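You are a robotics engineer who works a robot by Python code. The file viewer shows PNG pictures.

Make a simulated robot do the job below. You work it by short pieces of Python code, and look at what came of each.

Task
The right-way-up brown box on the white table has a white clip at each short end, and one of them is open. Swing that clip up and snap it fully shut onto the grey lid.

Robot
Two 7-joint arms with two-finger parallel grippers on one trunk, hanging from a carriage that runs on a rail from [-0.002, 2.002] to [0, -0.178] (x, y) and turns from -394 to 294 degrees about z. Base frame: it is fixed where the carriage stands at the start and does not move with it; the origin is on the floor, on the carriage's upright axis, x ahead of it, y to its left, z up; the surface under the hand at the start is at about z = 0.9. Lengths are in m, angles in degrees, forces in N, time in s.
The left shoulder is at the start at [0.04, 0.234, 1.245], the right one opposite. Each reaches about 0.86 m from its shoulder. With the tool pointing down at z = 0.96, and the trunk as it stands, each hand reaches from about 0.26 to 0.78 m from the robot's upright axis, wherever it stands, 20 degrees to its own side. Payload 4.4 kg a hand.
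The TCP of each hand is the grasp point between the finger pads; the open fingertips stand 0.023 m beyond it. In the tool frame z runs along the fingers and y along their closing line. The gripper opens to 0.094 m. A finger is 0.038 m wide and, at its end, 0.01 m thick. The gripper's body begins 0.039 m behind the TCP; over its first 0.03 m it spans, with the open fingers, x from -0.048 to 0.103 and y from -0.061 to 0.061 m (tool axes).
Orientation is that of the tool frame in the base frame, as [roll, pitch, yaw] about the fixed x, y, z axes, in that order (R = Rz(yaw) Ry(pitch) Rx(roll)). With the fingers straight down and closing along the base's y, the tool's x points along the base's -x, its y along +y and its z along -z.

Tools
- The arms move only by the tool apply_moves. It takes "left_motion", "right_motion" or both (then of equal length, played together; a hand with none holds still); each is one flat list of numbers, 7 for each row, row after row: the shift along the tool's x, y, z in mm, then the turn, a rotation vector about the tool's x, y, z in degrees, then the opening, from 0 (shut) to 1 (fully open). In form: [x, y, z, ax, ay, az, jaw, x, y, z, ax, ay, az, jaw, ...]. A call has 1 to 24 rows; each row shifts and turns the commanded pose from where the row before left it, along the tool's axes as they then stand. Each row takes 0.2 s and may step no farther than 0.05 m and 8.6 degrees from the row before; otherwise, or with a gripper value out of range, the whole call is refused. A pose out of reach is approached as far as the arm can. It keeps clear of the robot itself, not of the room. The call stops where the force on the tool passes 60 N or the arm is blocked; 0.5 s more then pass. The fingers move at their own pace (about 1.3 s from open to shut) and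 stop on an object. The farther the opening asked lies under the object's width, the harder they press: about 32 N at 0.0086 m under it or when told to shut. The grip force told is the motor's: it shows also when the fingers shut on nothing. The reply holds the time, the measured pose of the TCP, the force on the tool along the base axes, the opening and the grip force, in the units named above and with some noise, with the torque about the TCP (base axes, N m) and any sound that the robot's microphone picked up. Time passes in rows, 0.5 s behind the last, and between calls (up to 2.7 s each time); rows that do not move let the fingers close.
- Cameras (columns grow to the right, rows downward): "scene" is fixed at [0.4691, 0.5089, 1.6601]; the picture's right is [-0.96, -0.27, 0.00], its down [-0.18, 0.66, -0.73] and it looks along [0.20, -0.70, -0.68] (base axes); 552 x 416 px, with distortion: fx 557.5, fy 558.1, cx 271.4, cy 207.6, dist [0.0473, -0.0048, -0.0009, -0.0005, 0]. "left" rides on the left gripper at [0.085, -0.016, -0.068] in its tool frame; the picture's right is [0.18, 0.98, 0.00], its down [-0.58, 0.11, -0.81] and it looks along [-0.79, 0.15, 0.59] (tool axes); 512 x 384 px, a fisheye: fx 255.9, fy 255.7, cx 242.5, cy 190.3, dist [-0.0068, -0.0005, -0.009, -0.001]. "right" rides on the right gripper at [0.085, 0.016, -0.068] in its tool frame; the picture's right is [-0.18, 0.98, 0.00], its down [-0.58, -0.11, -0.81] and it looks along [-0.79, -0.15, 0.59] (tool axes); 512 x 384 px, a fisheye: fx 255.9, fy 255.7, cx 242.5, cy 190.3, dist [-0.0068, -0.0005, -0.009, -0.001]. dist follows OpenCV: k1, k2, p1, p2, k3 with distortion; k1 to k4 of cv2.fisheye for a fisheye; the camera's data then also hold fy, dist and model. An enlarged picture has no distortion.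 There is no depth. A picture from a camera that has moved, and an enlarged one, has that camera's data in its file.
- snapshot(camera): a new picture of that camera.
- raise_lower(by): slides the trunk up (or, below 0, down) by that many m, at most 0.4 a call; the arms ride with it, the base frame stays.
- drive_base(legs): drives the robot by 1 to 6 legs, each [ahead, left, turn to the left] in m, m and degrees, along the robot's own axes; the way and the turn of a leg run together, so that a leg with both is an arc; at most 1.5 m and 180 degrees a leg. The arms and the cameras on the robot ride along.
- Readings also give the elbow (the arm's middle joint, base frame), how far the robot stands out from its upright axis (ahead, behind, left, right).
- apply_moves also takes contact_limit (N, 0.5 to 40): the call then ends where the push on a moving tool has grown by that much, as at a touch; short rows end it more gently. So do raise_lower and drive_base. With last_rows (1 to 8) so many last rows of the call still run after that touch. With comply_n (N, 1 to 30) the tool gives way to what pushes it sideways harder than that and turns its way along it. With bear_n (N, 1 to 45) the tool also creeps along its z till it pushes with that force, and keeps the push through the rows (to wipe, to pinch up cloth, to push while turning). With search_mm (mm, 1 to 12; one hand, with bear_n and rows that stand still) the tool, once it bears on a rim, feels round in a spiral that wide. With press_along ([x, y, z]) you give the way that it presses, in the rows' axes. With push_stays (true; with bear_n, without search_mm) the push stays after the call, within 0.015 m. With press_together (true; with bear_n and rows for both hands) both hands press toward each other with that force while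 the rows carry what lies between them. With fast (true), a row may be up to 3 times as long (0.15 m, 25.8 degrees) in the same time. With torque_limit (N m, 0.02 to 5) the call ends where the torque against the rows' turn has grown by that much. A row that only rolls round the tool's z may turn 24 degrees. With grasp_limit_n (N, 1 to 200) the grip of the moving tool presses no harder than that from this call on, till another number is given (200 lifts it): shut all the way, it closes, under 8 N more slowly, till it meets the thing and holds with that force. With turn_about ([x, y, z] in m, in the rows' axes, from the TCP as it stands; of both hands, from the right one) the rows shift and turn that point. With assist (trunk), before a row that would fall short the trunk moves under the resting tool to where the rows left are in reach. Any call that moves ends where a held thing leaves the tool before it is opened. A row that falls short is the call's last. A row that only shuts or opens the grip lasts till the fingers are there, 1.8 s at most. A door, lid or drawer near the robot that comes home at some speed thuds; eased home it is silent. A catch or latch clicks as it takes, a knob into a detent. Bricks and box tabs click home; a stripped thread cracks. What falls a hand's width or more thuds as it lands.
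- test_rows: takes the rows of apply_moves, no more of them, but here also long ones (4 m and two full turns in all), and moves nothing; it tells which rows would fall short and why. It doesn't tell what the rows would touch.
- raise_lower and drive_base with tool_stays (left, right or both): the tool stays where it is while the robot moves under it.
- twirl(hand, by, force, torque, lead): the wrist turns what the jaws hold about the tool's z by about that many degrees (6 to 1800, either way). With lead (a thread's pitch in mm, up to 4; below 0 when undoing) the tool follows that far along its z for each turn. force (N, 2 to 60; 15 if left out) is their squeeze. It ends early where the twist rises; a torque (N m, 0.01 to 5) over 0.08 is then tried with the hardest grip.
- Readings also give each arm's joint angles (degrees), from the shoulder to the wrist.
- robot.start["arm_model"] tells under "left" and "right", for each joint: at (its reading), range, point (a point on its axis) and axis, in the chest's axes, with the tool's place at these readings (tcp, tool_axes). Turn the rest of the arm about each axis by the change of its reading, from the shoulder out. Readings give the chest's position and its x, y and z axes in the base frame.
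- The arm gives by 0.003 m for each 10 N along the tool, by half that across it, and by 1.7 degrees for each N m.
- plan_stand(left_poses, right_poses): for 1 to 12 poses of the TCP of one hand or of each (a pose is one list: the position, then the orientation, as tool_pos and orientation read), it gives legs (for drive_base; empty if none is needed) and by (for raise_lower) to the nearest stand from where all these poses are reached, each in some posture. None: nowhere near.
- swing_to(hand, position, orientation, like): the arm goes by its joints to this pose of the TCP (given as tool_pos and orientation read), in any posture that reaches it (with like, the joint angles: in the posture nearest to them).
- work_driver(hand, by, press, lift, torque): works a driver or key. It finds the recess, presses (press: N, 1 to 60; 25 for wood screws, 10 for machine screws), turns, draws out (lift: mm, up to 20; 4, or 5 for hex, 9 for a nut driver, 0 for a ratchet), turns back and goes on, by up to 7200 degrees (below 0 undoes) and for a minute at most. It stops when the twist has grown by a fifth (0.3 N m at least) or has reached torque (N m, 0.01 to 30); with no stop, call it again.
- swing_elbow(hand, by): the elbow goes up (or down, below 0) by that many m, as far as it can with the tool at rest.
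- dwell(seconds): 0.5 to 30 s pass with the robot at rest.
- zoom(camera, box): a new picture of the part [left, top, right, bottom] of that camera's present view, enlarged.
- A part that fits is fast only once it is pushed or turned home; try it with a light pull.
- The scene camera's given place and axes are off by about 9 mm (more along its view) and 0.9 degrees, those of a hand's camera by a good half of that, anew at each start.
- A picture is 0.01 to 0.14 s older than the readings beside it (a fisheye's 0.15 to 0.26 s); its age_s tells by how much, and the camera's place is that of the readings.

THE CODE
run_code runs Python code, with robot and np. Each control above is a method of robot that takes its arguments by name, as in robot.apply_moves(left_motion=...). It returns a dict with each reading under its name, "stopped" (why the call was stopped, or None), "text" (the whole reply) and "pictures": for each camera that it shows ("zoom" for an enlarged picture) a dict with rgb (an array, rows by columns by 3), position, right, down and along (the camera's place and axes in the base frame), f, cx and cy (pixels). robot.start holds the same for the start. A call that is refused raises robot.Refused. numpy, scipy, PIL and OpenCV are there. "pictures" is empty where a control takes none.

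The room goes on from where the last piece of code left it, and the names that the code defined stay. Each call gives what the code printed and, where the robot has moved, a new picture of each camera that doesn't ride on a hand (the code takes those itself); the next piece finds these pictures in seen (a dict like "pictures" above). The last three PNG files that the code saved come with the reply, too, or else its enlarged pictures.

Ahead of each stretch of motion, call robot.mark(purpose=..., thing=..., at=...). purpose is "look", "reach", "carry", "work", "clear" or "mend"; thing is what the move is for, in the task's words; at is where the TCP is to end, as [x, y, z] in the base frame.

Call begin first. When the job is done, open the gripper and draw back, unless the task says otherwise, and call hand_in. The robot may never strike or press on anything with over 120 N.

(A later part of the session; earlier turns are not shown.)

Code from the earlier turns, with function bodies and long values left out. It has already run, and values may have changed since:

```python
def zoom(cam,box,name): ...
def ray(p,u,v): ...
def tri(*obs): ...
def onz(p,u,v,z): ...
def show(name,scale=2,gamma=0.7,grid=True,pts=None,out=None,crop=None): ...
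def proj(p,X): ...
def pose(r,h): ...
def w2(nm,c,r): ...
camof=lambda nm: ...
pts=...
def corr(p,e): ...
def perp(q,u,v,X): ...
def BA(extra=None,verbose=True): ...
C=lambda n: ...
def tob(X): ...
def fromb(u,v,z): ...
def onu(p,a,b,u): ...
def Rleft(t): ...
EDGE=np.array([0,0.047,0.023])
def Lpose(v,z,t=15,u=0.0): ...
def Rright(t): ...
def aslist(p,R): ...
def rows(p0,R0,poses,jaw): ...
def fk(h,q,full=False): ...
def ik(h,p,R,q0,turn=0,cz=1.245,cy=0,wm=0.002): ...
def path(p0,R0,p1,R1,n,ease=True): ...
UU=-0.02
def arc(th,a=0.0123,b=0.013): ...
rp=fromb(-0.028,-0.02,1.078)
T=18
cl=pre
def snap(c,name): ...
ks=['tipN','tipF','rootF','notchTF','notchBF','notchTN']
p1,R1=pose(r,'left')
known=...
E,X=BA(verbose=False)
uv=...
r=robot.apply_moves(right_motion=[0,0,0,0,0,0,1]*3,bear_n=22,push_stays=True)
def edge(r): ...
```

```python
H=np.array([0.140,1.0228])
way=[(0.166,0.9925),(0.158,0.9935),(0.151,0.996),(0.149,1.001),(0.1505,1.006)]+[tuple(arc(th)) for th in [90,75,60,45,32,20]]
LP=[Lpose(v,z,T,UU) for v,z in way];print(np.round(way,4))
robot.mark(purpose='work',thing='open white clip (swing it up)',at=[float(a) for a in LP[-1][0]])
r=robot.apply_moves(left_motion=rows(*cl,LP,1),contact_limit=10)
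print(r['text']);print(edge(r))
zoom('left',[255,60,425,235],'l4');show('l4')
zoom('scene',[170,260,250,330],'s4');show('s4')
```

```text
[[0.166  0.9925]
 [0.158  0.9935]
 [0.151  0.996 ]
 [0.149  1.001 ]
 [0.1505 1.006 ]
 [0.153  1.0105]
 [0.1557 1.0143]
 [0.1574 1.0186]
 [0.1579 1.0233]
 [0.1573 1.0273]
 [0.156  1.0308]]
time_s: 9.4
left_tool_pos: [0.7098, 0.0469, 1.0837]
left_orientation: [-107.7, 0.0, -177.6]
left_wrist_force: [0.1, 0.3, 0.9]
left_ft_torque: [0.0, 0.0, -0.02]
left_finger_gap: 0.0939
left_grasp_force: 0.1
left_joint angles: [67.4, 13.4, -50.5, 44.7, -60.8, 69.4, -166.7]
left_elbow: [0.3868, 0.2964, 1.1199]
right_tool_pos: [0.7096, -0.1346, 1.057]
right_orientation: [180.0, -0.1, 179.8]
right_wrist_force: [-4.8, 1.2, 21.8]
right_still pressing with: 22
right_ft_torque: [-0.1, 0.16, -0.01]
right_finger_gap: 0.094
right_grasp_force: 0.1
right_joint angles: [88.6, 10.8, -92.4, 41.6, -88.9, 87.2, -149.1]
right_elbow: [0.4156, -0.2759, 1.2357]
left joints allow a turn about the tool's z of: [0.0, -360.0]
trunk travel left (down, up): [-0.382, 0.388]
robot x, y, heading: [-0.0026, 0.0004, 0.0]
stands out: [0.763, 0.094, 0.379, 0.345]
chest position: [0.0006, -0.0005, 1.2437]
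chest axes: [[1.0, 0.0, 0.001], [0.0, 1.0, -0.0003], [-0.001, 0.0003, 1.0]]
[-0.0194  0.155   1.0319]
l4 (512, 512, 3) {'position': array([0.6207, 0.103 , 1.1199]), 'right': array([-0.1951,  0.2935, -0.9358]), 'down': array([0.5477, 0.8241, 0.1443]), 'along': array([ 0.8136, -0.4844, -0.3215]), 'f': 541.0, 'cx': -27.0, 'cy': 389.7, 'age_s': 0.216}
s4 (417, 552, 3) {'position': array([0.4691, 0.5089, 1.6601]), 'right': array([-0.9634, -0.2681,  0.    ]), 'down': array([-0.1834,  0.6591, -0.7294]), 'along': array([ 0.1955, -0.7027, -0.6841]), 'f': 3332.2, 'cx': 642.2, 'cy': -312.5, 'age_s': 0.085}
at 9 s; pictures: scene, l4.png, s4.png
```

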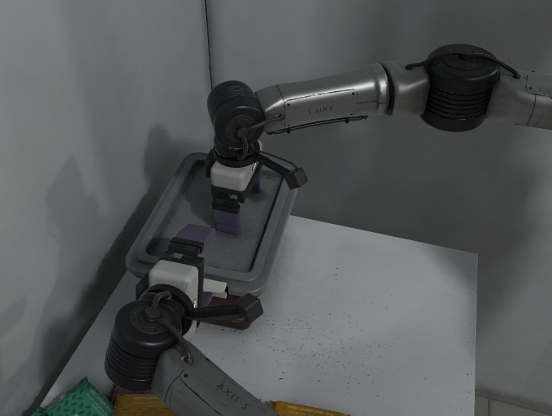

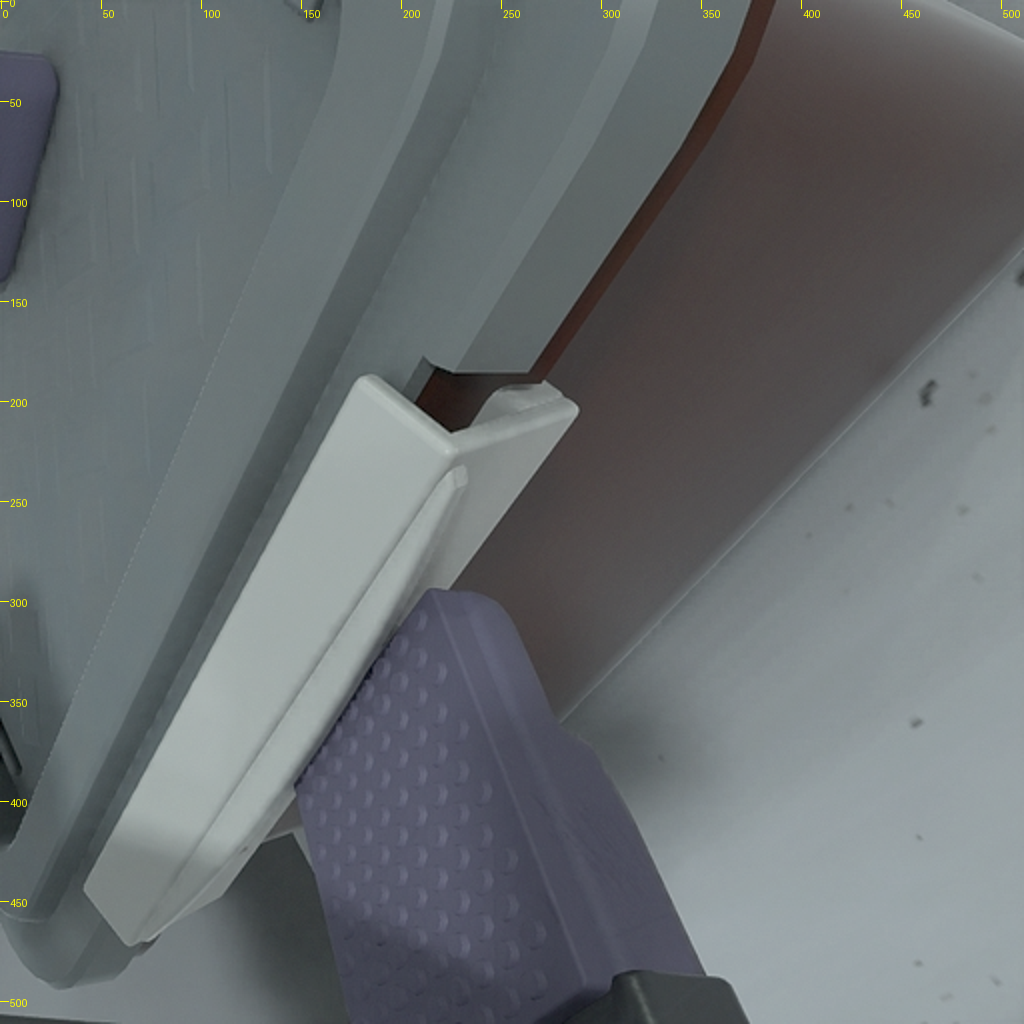

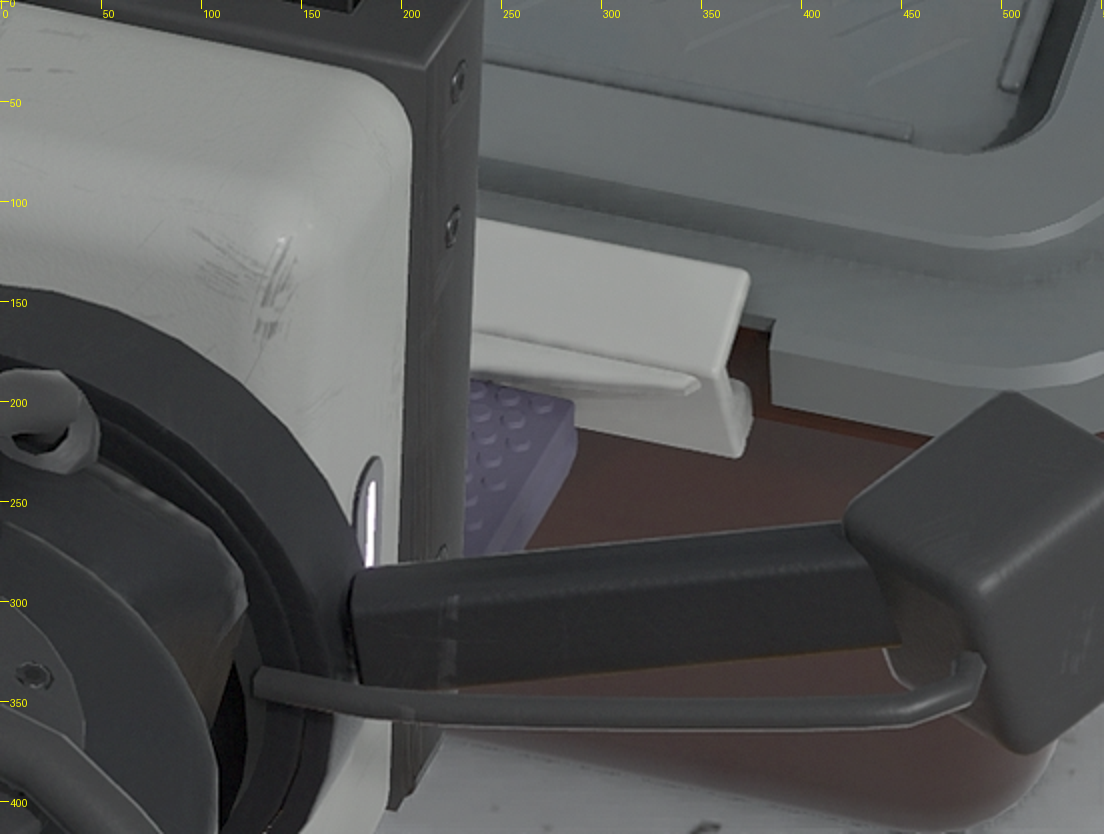

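```python
for nm,uv in dict(tip=(182,188),corner=(227,226),heel=(288,204)).items(): print(nm,onu(C('l4'),*uv,tob(X['tipN'])[0]))
cl=LP[-1]
way=[(0.155,1.0325),(0.1538,1.034),(0.1525,1.0352),(0.1512,1.036),(0.150,1.0365),(0.1488,1.0368),(0.1476,1.037),(0.1464,1.037)]
LP=[Lpose(v,z,T,UU) for v,z in way]
robot.mark(purpose='work',thing='white clip (snap it shut onto the grey lid)',at=[float(a) for a in LP[-1][0]])
r=robot.apply_moves(left_motion=rows(*cl,LP,1),contact_limit=22)
print(r['text']);print(edge(r))
zoom('left',[255,60,425,235],'l5');show('l5')
zoom('scene',[170,260,250,330],'s5');show('s5')
```

```text
tip [-0.0563  0.1384  1.0398]
corner [-0.0563  0.1521  1.0364]
heel [-0.0563  0.1456  1.0138]
time_s: 11.3
left_tool_pos: [0.7108, 0.0418, 1.087]
left_orientation: [-108.1, 0.0, -177.4]
left_wrist_force: [-0.1, 3.5, -0.2]
left_ft_torque: [0.19, 0.08, 0.06]
left_finger_gap: 0.0939
left_grasp_force: 0.0
left_joint angles: [68.0, 12.8, -50.8, 44.4, -61.2, 69.0, -165.9]
left_elbow: [0.392, 0.2933, 1.1211]
right_tool_pos: [0.7099, -0.1347, 1.057]
right_orientation: [180.0, 0.1, 179.8]
right_wrist_force: [-3.7, -0.4, 21.9]
right_still pressing with: 22
right_ft_torque: [-0.04, 0.17, -0.04]
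right_finger_gap: 0.094
right_grasp_force: 0.1
right_joint angles: [88.6, 10.8, -92.4, 41.5, -88.9, 87.2, -149.2]
right_elbow: [0.4156, -0.2759, 1.2357]
left joints allow a turn about the tool's z of: [0.0, -360.0]
trunk travel left (down, up): [-0.382, 0.388]
robot x, y, heading: [-0.0026, 0.0004, 0.0]
stands out: [0.763, 0.094, 0.376, 0.344]
chest position: [0.0005, -0.0001, 1.2437]
chest axes: [[1.0, 0.0002, 0.0009], [-0.0002, 1.0, 0.0001], [-0.0009, -0.0001, 1.0]]
heard: click
[-0.0186  0.1503  1.0352]
l5 (512, 512, 3) {'position': array([0.6229, 0.0968, 1.1251]), 'right': array([-0.1971,  0.2972, -0.9343]), 'down': array([0.5463, 0.8245, 0.1471]), 'along': array([ 0.814 , -0.4814, -0.3249]), 'f': 541.0, 'cx': -27.0, 'cy': 389.7, 'age_s': 0.243}
s5 (417, 552, 3) {'position': array([0.4691, 0.5089, 1.6601]), 'right': array([-0.9634, -0.2681,  0.    ]), 'down': array([-0.1834,  0.6591, -0.7294]), 'along': array([ 0.1955, -0.7027, -0.6841]), 'f': 3332.2, 'cx': 642.2, 'cy': -312.5, 'age_s': 0.111}
at 11 s; pictures: scene, l5.png, s5.png
```

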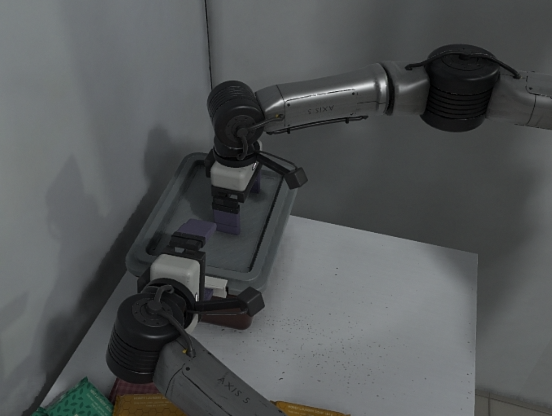

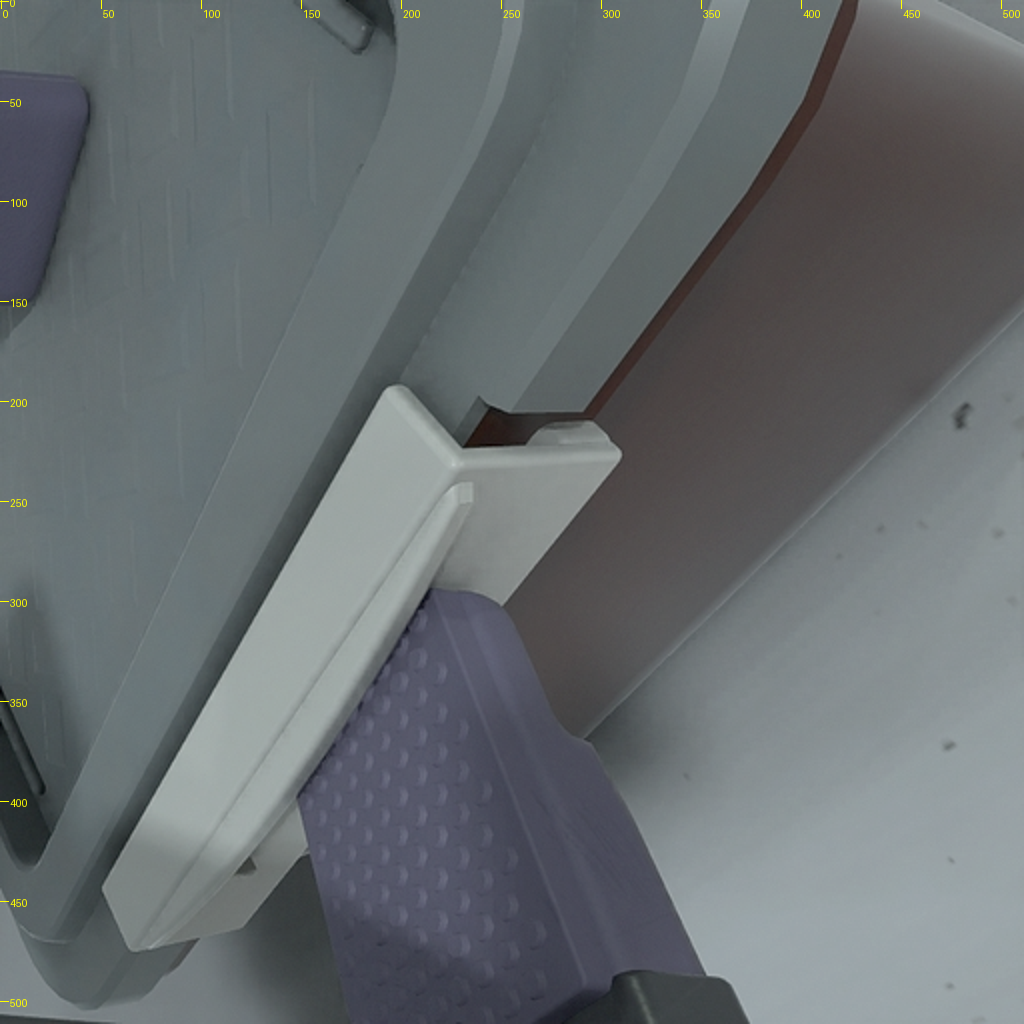

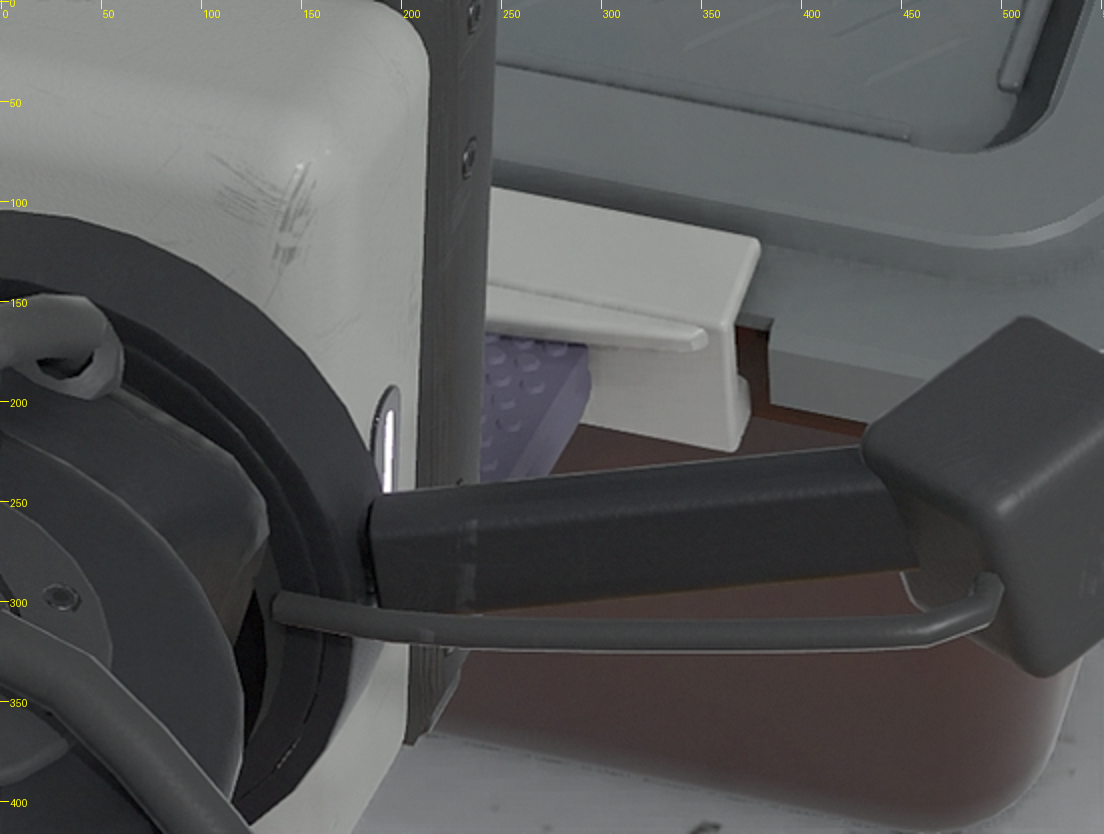

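```python
print(r['stopped'])
for nm,a,b in [('tip',(198,193),(377,121)),('corner',(229,231),(364,163)),('heel',(309,227),(367,224)),('notchT',(239,198),(386,159)),('notchB',(293,205),(384,201))]:
    x,e=tri((C('l5'),*a),(C('s5'),*b));print(nm,tob(x).round(4),e)
for nm,a,b in [('tip',(184,188),(372,135)),('corner',(226,225),(359,186)),('heel',(288,204),(368,227))]:
    x,e=tri((C('l4'),*a),(C('s4'),*b));print('before',nm,tob(x).round(4),e)
```

```text
None
tip [-0.0548  0.135   1.0421] [0.2, 0.2]
corner [-0.0564  0.1502  1.045 ] [0.1, 0.1]
heel [-0.0563  0.1504  1.0226] [0.1, 0.1]
notchT [-0.0598  0.1442  1.0406] [0.0, 0.0]
notchB [-0.0597  0.1471  1.028 ] [0.2, 0.2]
before tip [-0.0524  0.1327  1.0335] [0.2, 0.2]
before corner [-0.054   0.1486  1.0332] [0.5, 0.5]
before heel [-0.0529  0.141   1.0079] [0.5, 0.5]
at 11 s; pictures: none, as the robot has not moved
```

```python
u0=tob(X['tipN'])[0]
for nm,uv in dict(tip=(197,192),corner=(229,235),heel=(311,228),inner_top=(232,222),inner_bot=(300,220),notchT=(239,198),notchB=(293,205)).items(): print(nm,onu(C('l5'),*uv,u0 if 'notch' not in nm else -0.0609))
for nm,uv in dict(tip=(51,444),corner=(66,475),heel=(121,463)).items(): print('F',nm,onu(C('l5'),*uv,0.0496))
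for nm,uv in dict(tip=(379,120),corner=(365,163),heel=(368,225)).items(): print('S',nm,onu(C('s5'),*uv,u0), tob(onz(C('s5'),*uv,1.0442)).round(4))
zoom('left',[300,110,370,175],'l6');show('l6')
zoom('right',[30,120,110,200],'r6');show('r6')
```

```text
tip [-0.0563  0.137   1.0445]
corner [-0.0563  0.1513  1.0457]
heel [-0.0563  0.1509  1.0225]
inner_top [-0.0563  0.1474  1.0421]
inner_bot [-0.0563  0.148   1.0234]
notchT [-0.0609  0.1457  1.0424]
notchB [-0.0609  0.1487  1.0301]
F tip [0.0496 0.138  1.0453]
F corner [0.0496 0.1512 1.0449]
F heel [0.0496 0.1513 1.0216]
S tip [-0.0563  0.1376  1.0462] [-0.0558  0.1361  1.0442]
S corner [-0.0563  0.1492  1.044 ] [-0.0564  0.1494  1.0442]
S heel [-0.0563  0.15    1.0216] [-0.0624  0.1667  1.0442]
l6 (512, 512, 3) {'position': array([0.6229, 0.0968, 1.1251]), 'right': array([-0.1971,  0.2972, -0.9343]), 'down': array([0.5463, 0.8245, 0.1471]), 'along': array([ 0.814 , -0.4814, -0.3249]), 'f': 1514.0, 'cx': -346.7, 'cy': 572.7, 'age_s': 0.243}
r6 (512, 512, 3) {'position': array([ 0.6264, -0.1184,  1.1245]), 'right': array([1.853e-01, 9.827e-01, 6.000e-04]), 'down': array([ 0.5796, -0.1098,  0.8075]), 'along': array([ 0.7936, -0.1492, -0.5899]), 'f': 873.5, 'cx': 1010.8, 'cy': 401.0, 'age_s': 0.216}
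at 11 s; pictures: l6.png, r6.png
```

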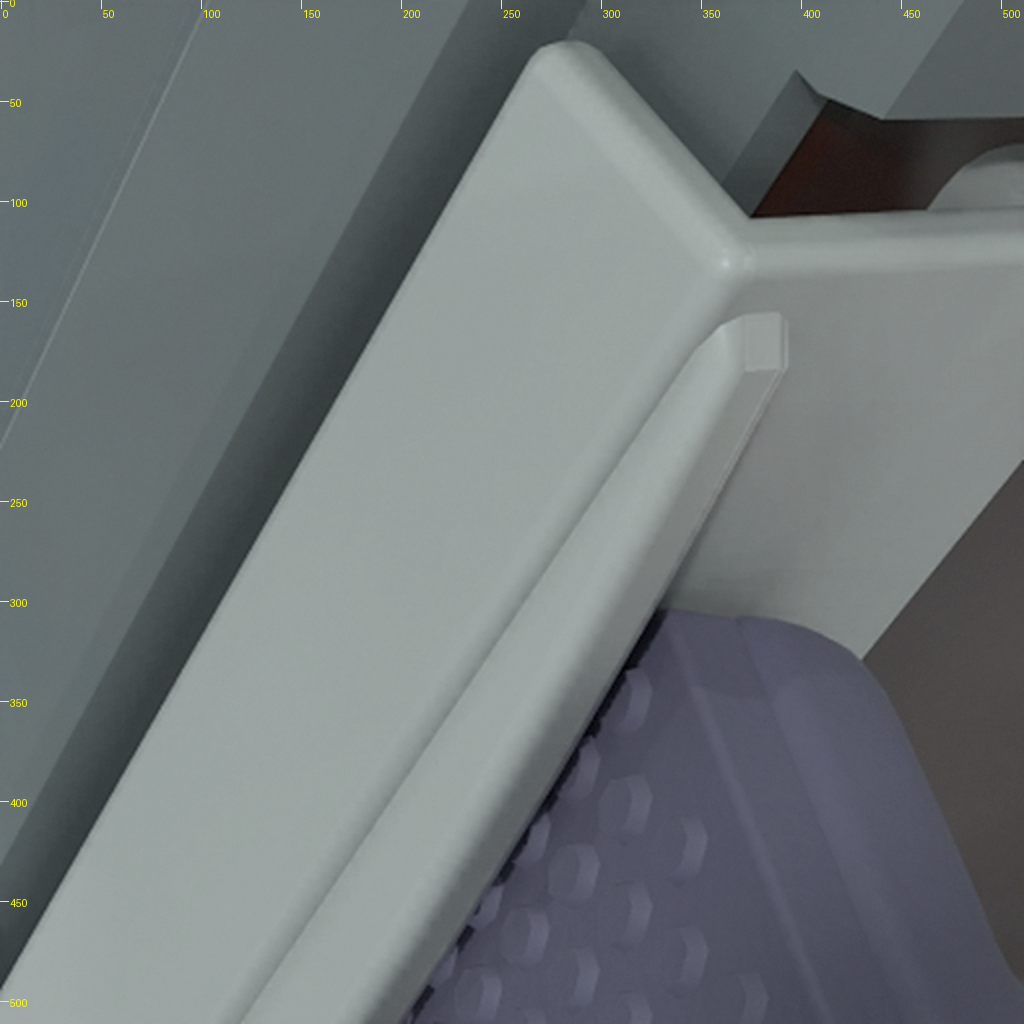

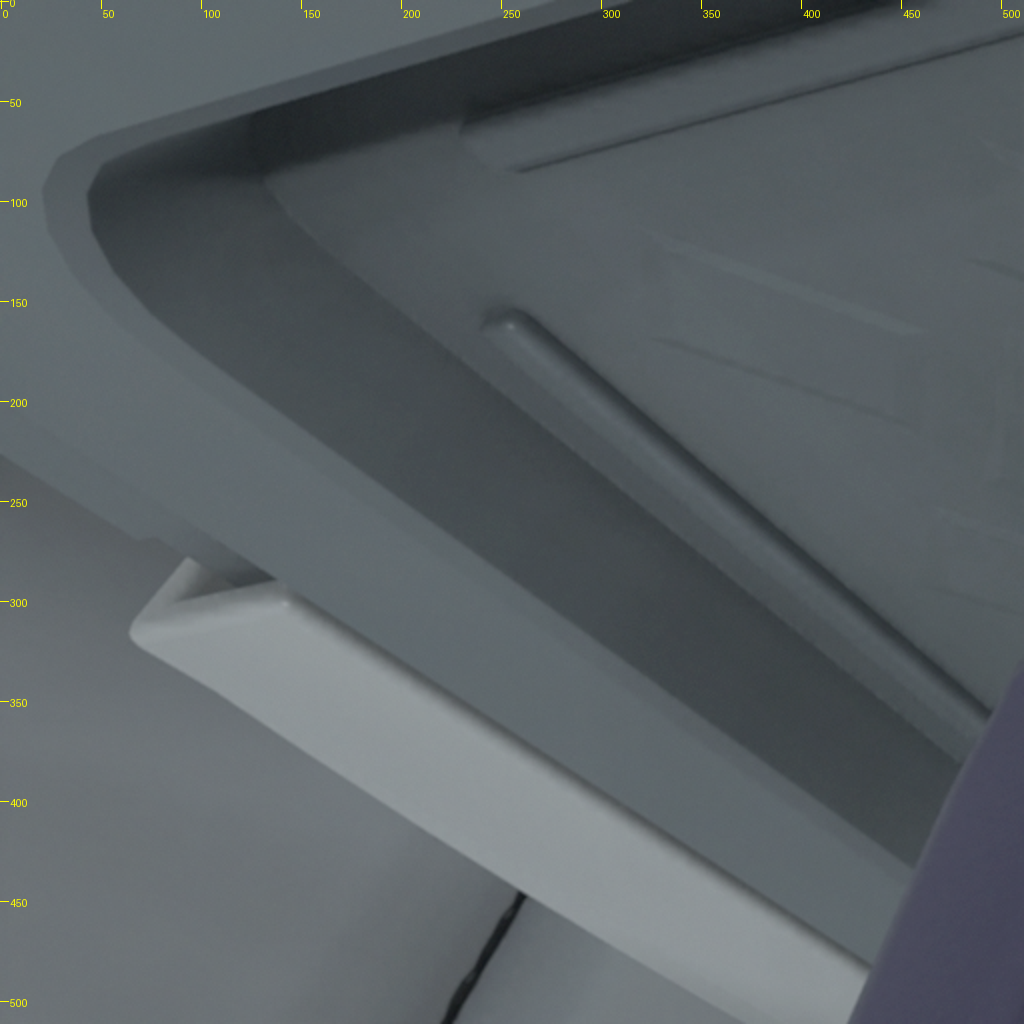

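```python
cl=LP[-1]
way=[(0.153,1.0355,18),(0.163,1.035,18),(0.178,1.039,19),(0.195,1.052,22),(0.21,1.072,26),(0.222,1.094,30),(0.229,1.11,33),(0.231,1.116,34)]
LP=[Lpose(v,z,t,UU) for v,z,t in way]
RM=[]
for dx,dz in [(0,2),(0,8),(2,16),(6,24),(10,26),(10,22),(7,14),(3,5)]: RM+=[dx,0,-dz,0,0,0,1]
print(robot.test_rows(left_motion=rows(*cl,LP,1),right_motion=RM)['text'])
robot.mark(purpose='clear',thing='white clip and grey lid',at=[float(a) for a in LP[-1][0]])
r=robot.apply_moves(left_motion=rows(*cl,LP,1),right_motion=RM)
print(r['text'])
zoom('scene',[120,140,310,320],'s7');show('s7',pts=proj(C('s7'),np.array([X[k] for k in ['rib1','rib2','rib4','rib5','notchTF','notchTN','ftipN','ftipF']])))
exp=np.array([fromb(u,v,z) for u in (-0.0563,0.0496) for v,z in [(0.137,1.0445),(0.151,1.045),(0.151,1.022)]])
snap('left','left7');uv=proj(C('left7'),exp);b=[int(uv[:,0].min()-35),int(uv[:,1].min()-25),int(uv[:,0].max()+35),int(uv[:,1].max()+25)]
zoom('left',b,'l7');show('l7',pts=proj(C('l7'),exp))
snap('right','right7');show('s7',pts=proj(C('s7'),np.array([X[k] for k in ['rib1','rib2','rib4','rib5','notchTF','notchTN','ftipN','ftipF']])))
```

```text
every row is in reach
time_s: 13.9
left_tool_pos: [0.7061, 0.1098, 1.168]
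left_orientation: [-123.8, -0.1, -177.6]
left_wrist_force: [-0.8, 0.1, 0.8]
left_ft_torque: [0.0, -0.02, -0.03]
left_finger_gap: 0.0939
left_grasp_force: 0.1
left_joint angles: [78.7, 20.6, -56.8, 50.2, -67.4, 78.3, -153.3]
left_elbow: [0.3977, 0.3416, 1.1907]
right_tool_pos: [0.6712, -0.1344, 1.1633]
right_orientation: [-179.9, 0.0, -180.0]
right_wrist_force: [0.0, -0.9, -0.2]
right_ft_torque: [-0.02, -0.02, -0.01]
right_finger_gap: 0.0941
right_grasp_force: 0.1
right_joint angles: [97.1, 17.9, -89.7, 57.6, -85.6, 95.7, -140.0]
right_elbow: [0.4005, -0.3167, 1.2903]
left joints allow a turn about the tool's z of: [20.0, -340.0]
right joints allow a turn about the tool's z of: [310.0, -30.0]
trunk travel left (down, up): [-0.382, 0.388]
robot x, y, heading: [-0.0026, 0.0004, 0.0]
stands out: [0.754, 0.094, 0.423, 0.39]
chest position: [0.0016, -0.0011, 1.2448]
chest axes: [[1.0, 0.0, 0.0], [0.0, 1.0, -0.0001], [0.0, 0.0001, 1.0]]
s7 (417, 552, 3) {'position': array([0.4691, 0.5089, 1.6601]), 'right': array([-0.9634, -0.2681,  0.    ]), 'down': array([-0.1834,  0.6591, -0.7294]), 'along': array([ 0.1955, -0.7027, -0.6841]), 'f': 1295.5, 'cx': 406.2, 'cy': 156.7, 'age_s': 0.099}
l7 (512, 512, 3) {'position': array([0.618 , 0.1535, 1.2201]), 'right': array([-0.2083,  0.5386, -0.8165]), 'down': array([0.551 , 0.7544, 0.357 ]), 'along': array([ 0.8081, -0.3754, -0.4538]), 'f': 620.0, 'cx': 19.0, 'cy': 578.3, 'age_s': 0.23}
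at 14 s; pictures: scene, l7.png, right7.png, s7.png
```

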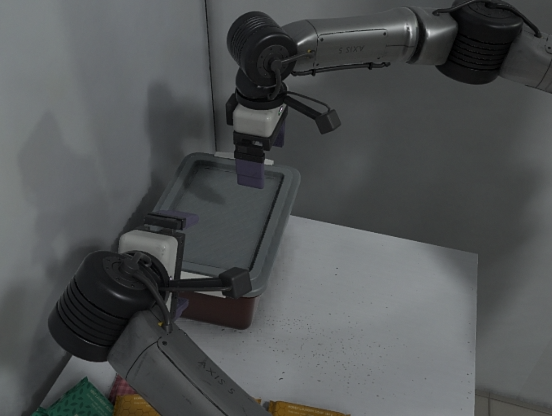

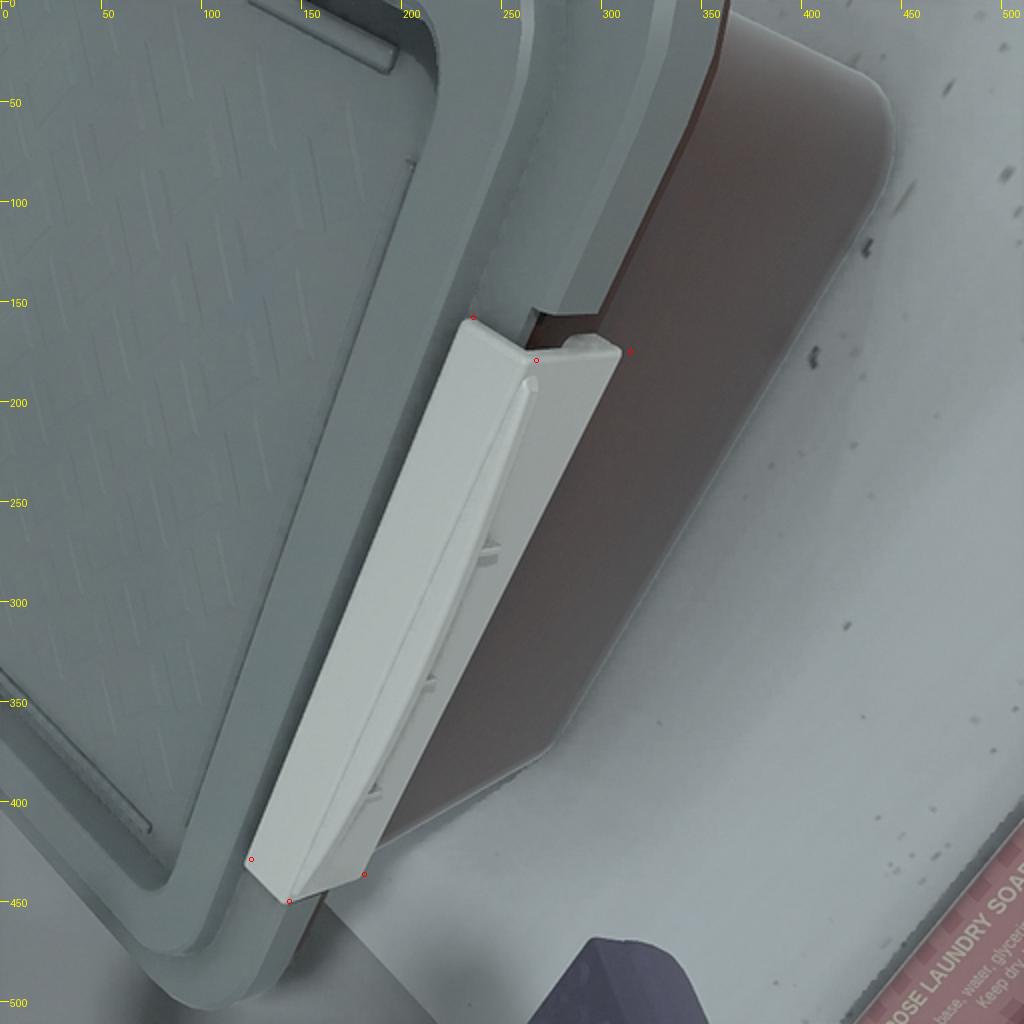

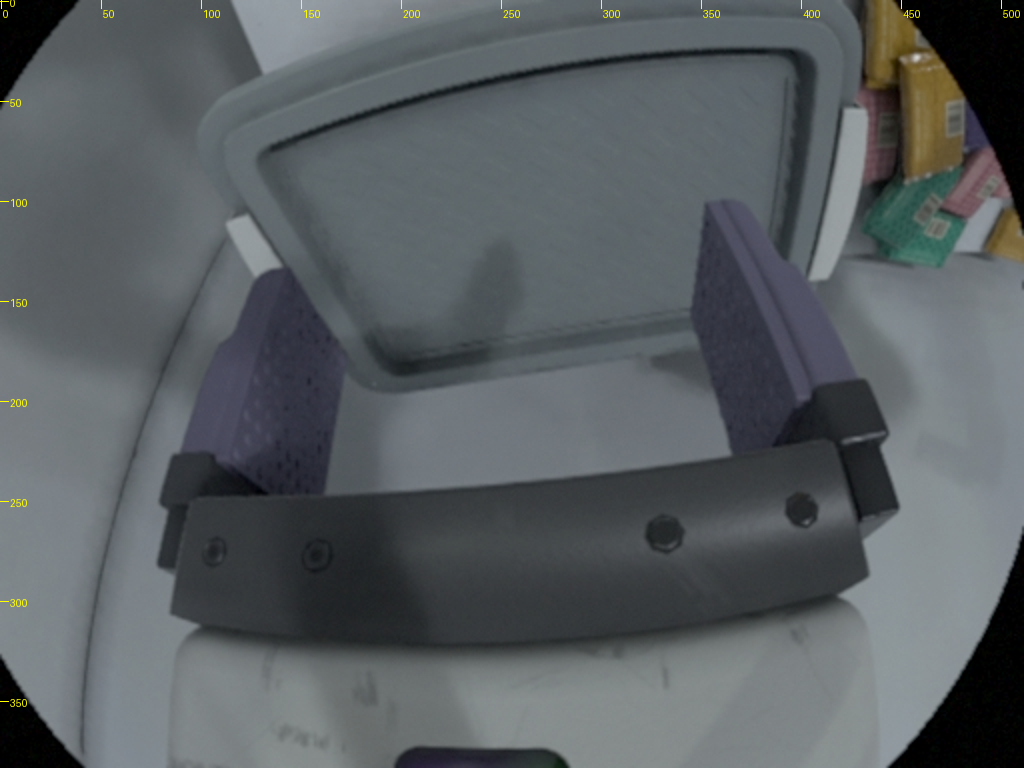

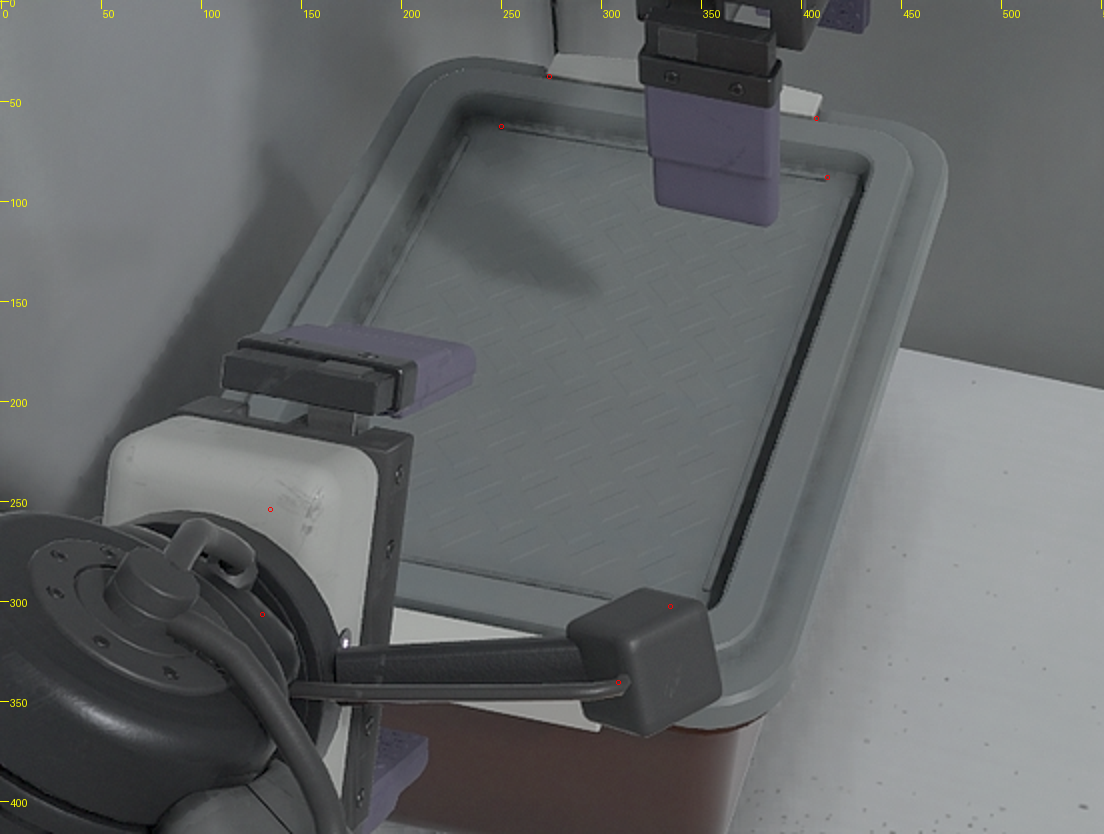

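Request:
hand_in()

```text
Handed in.
```

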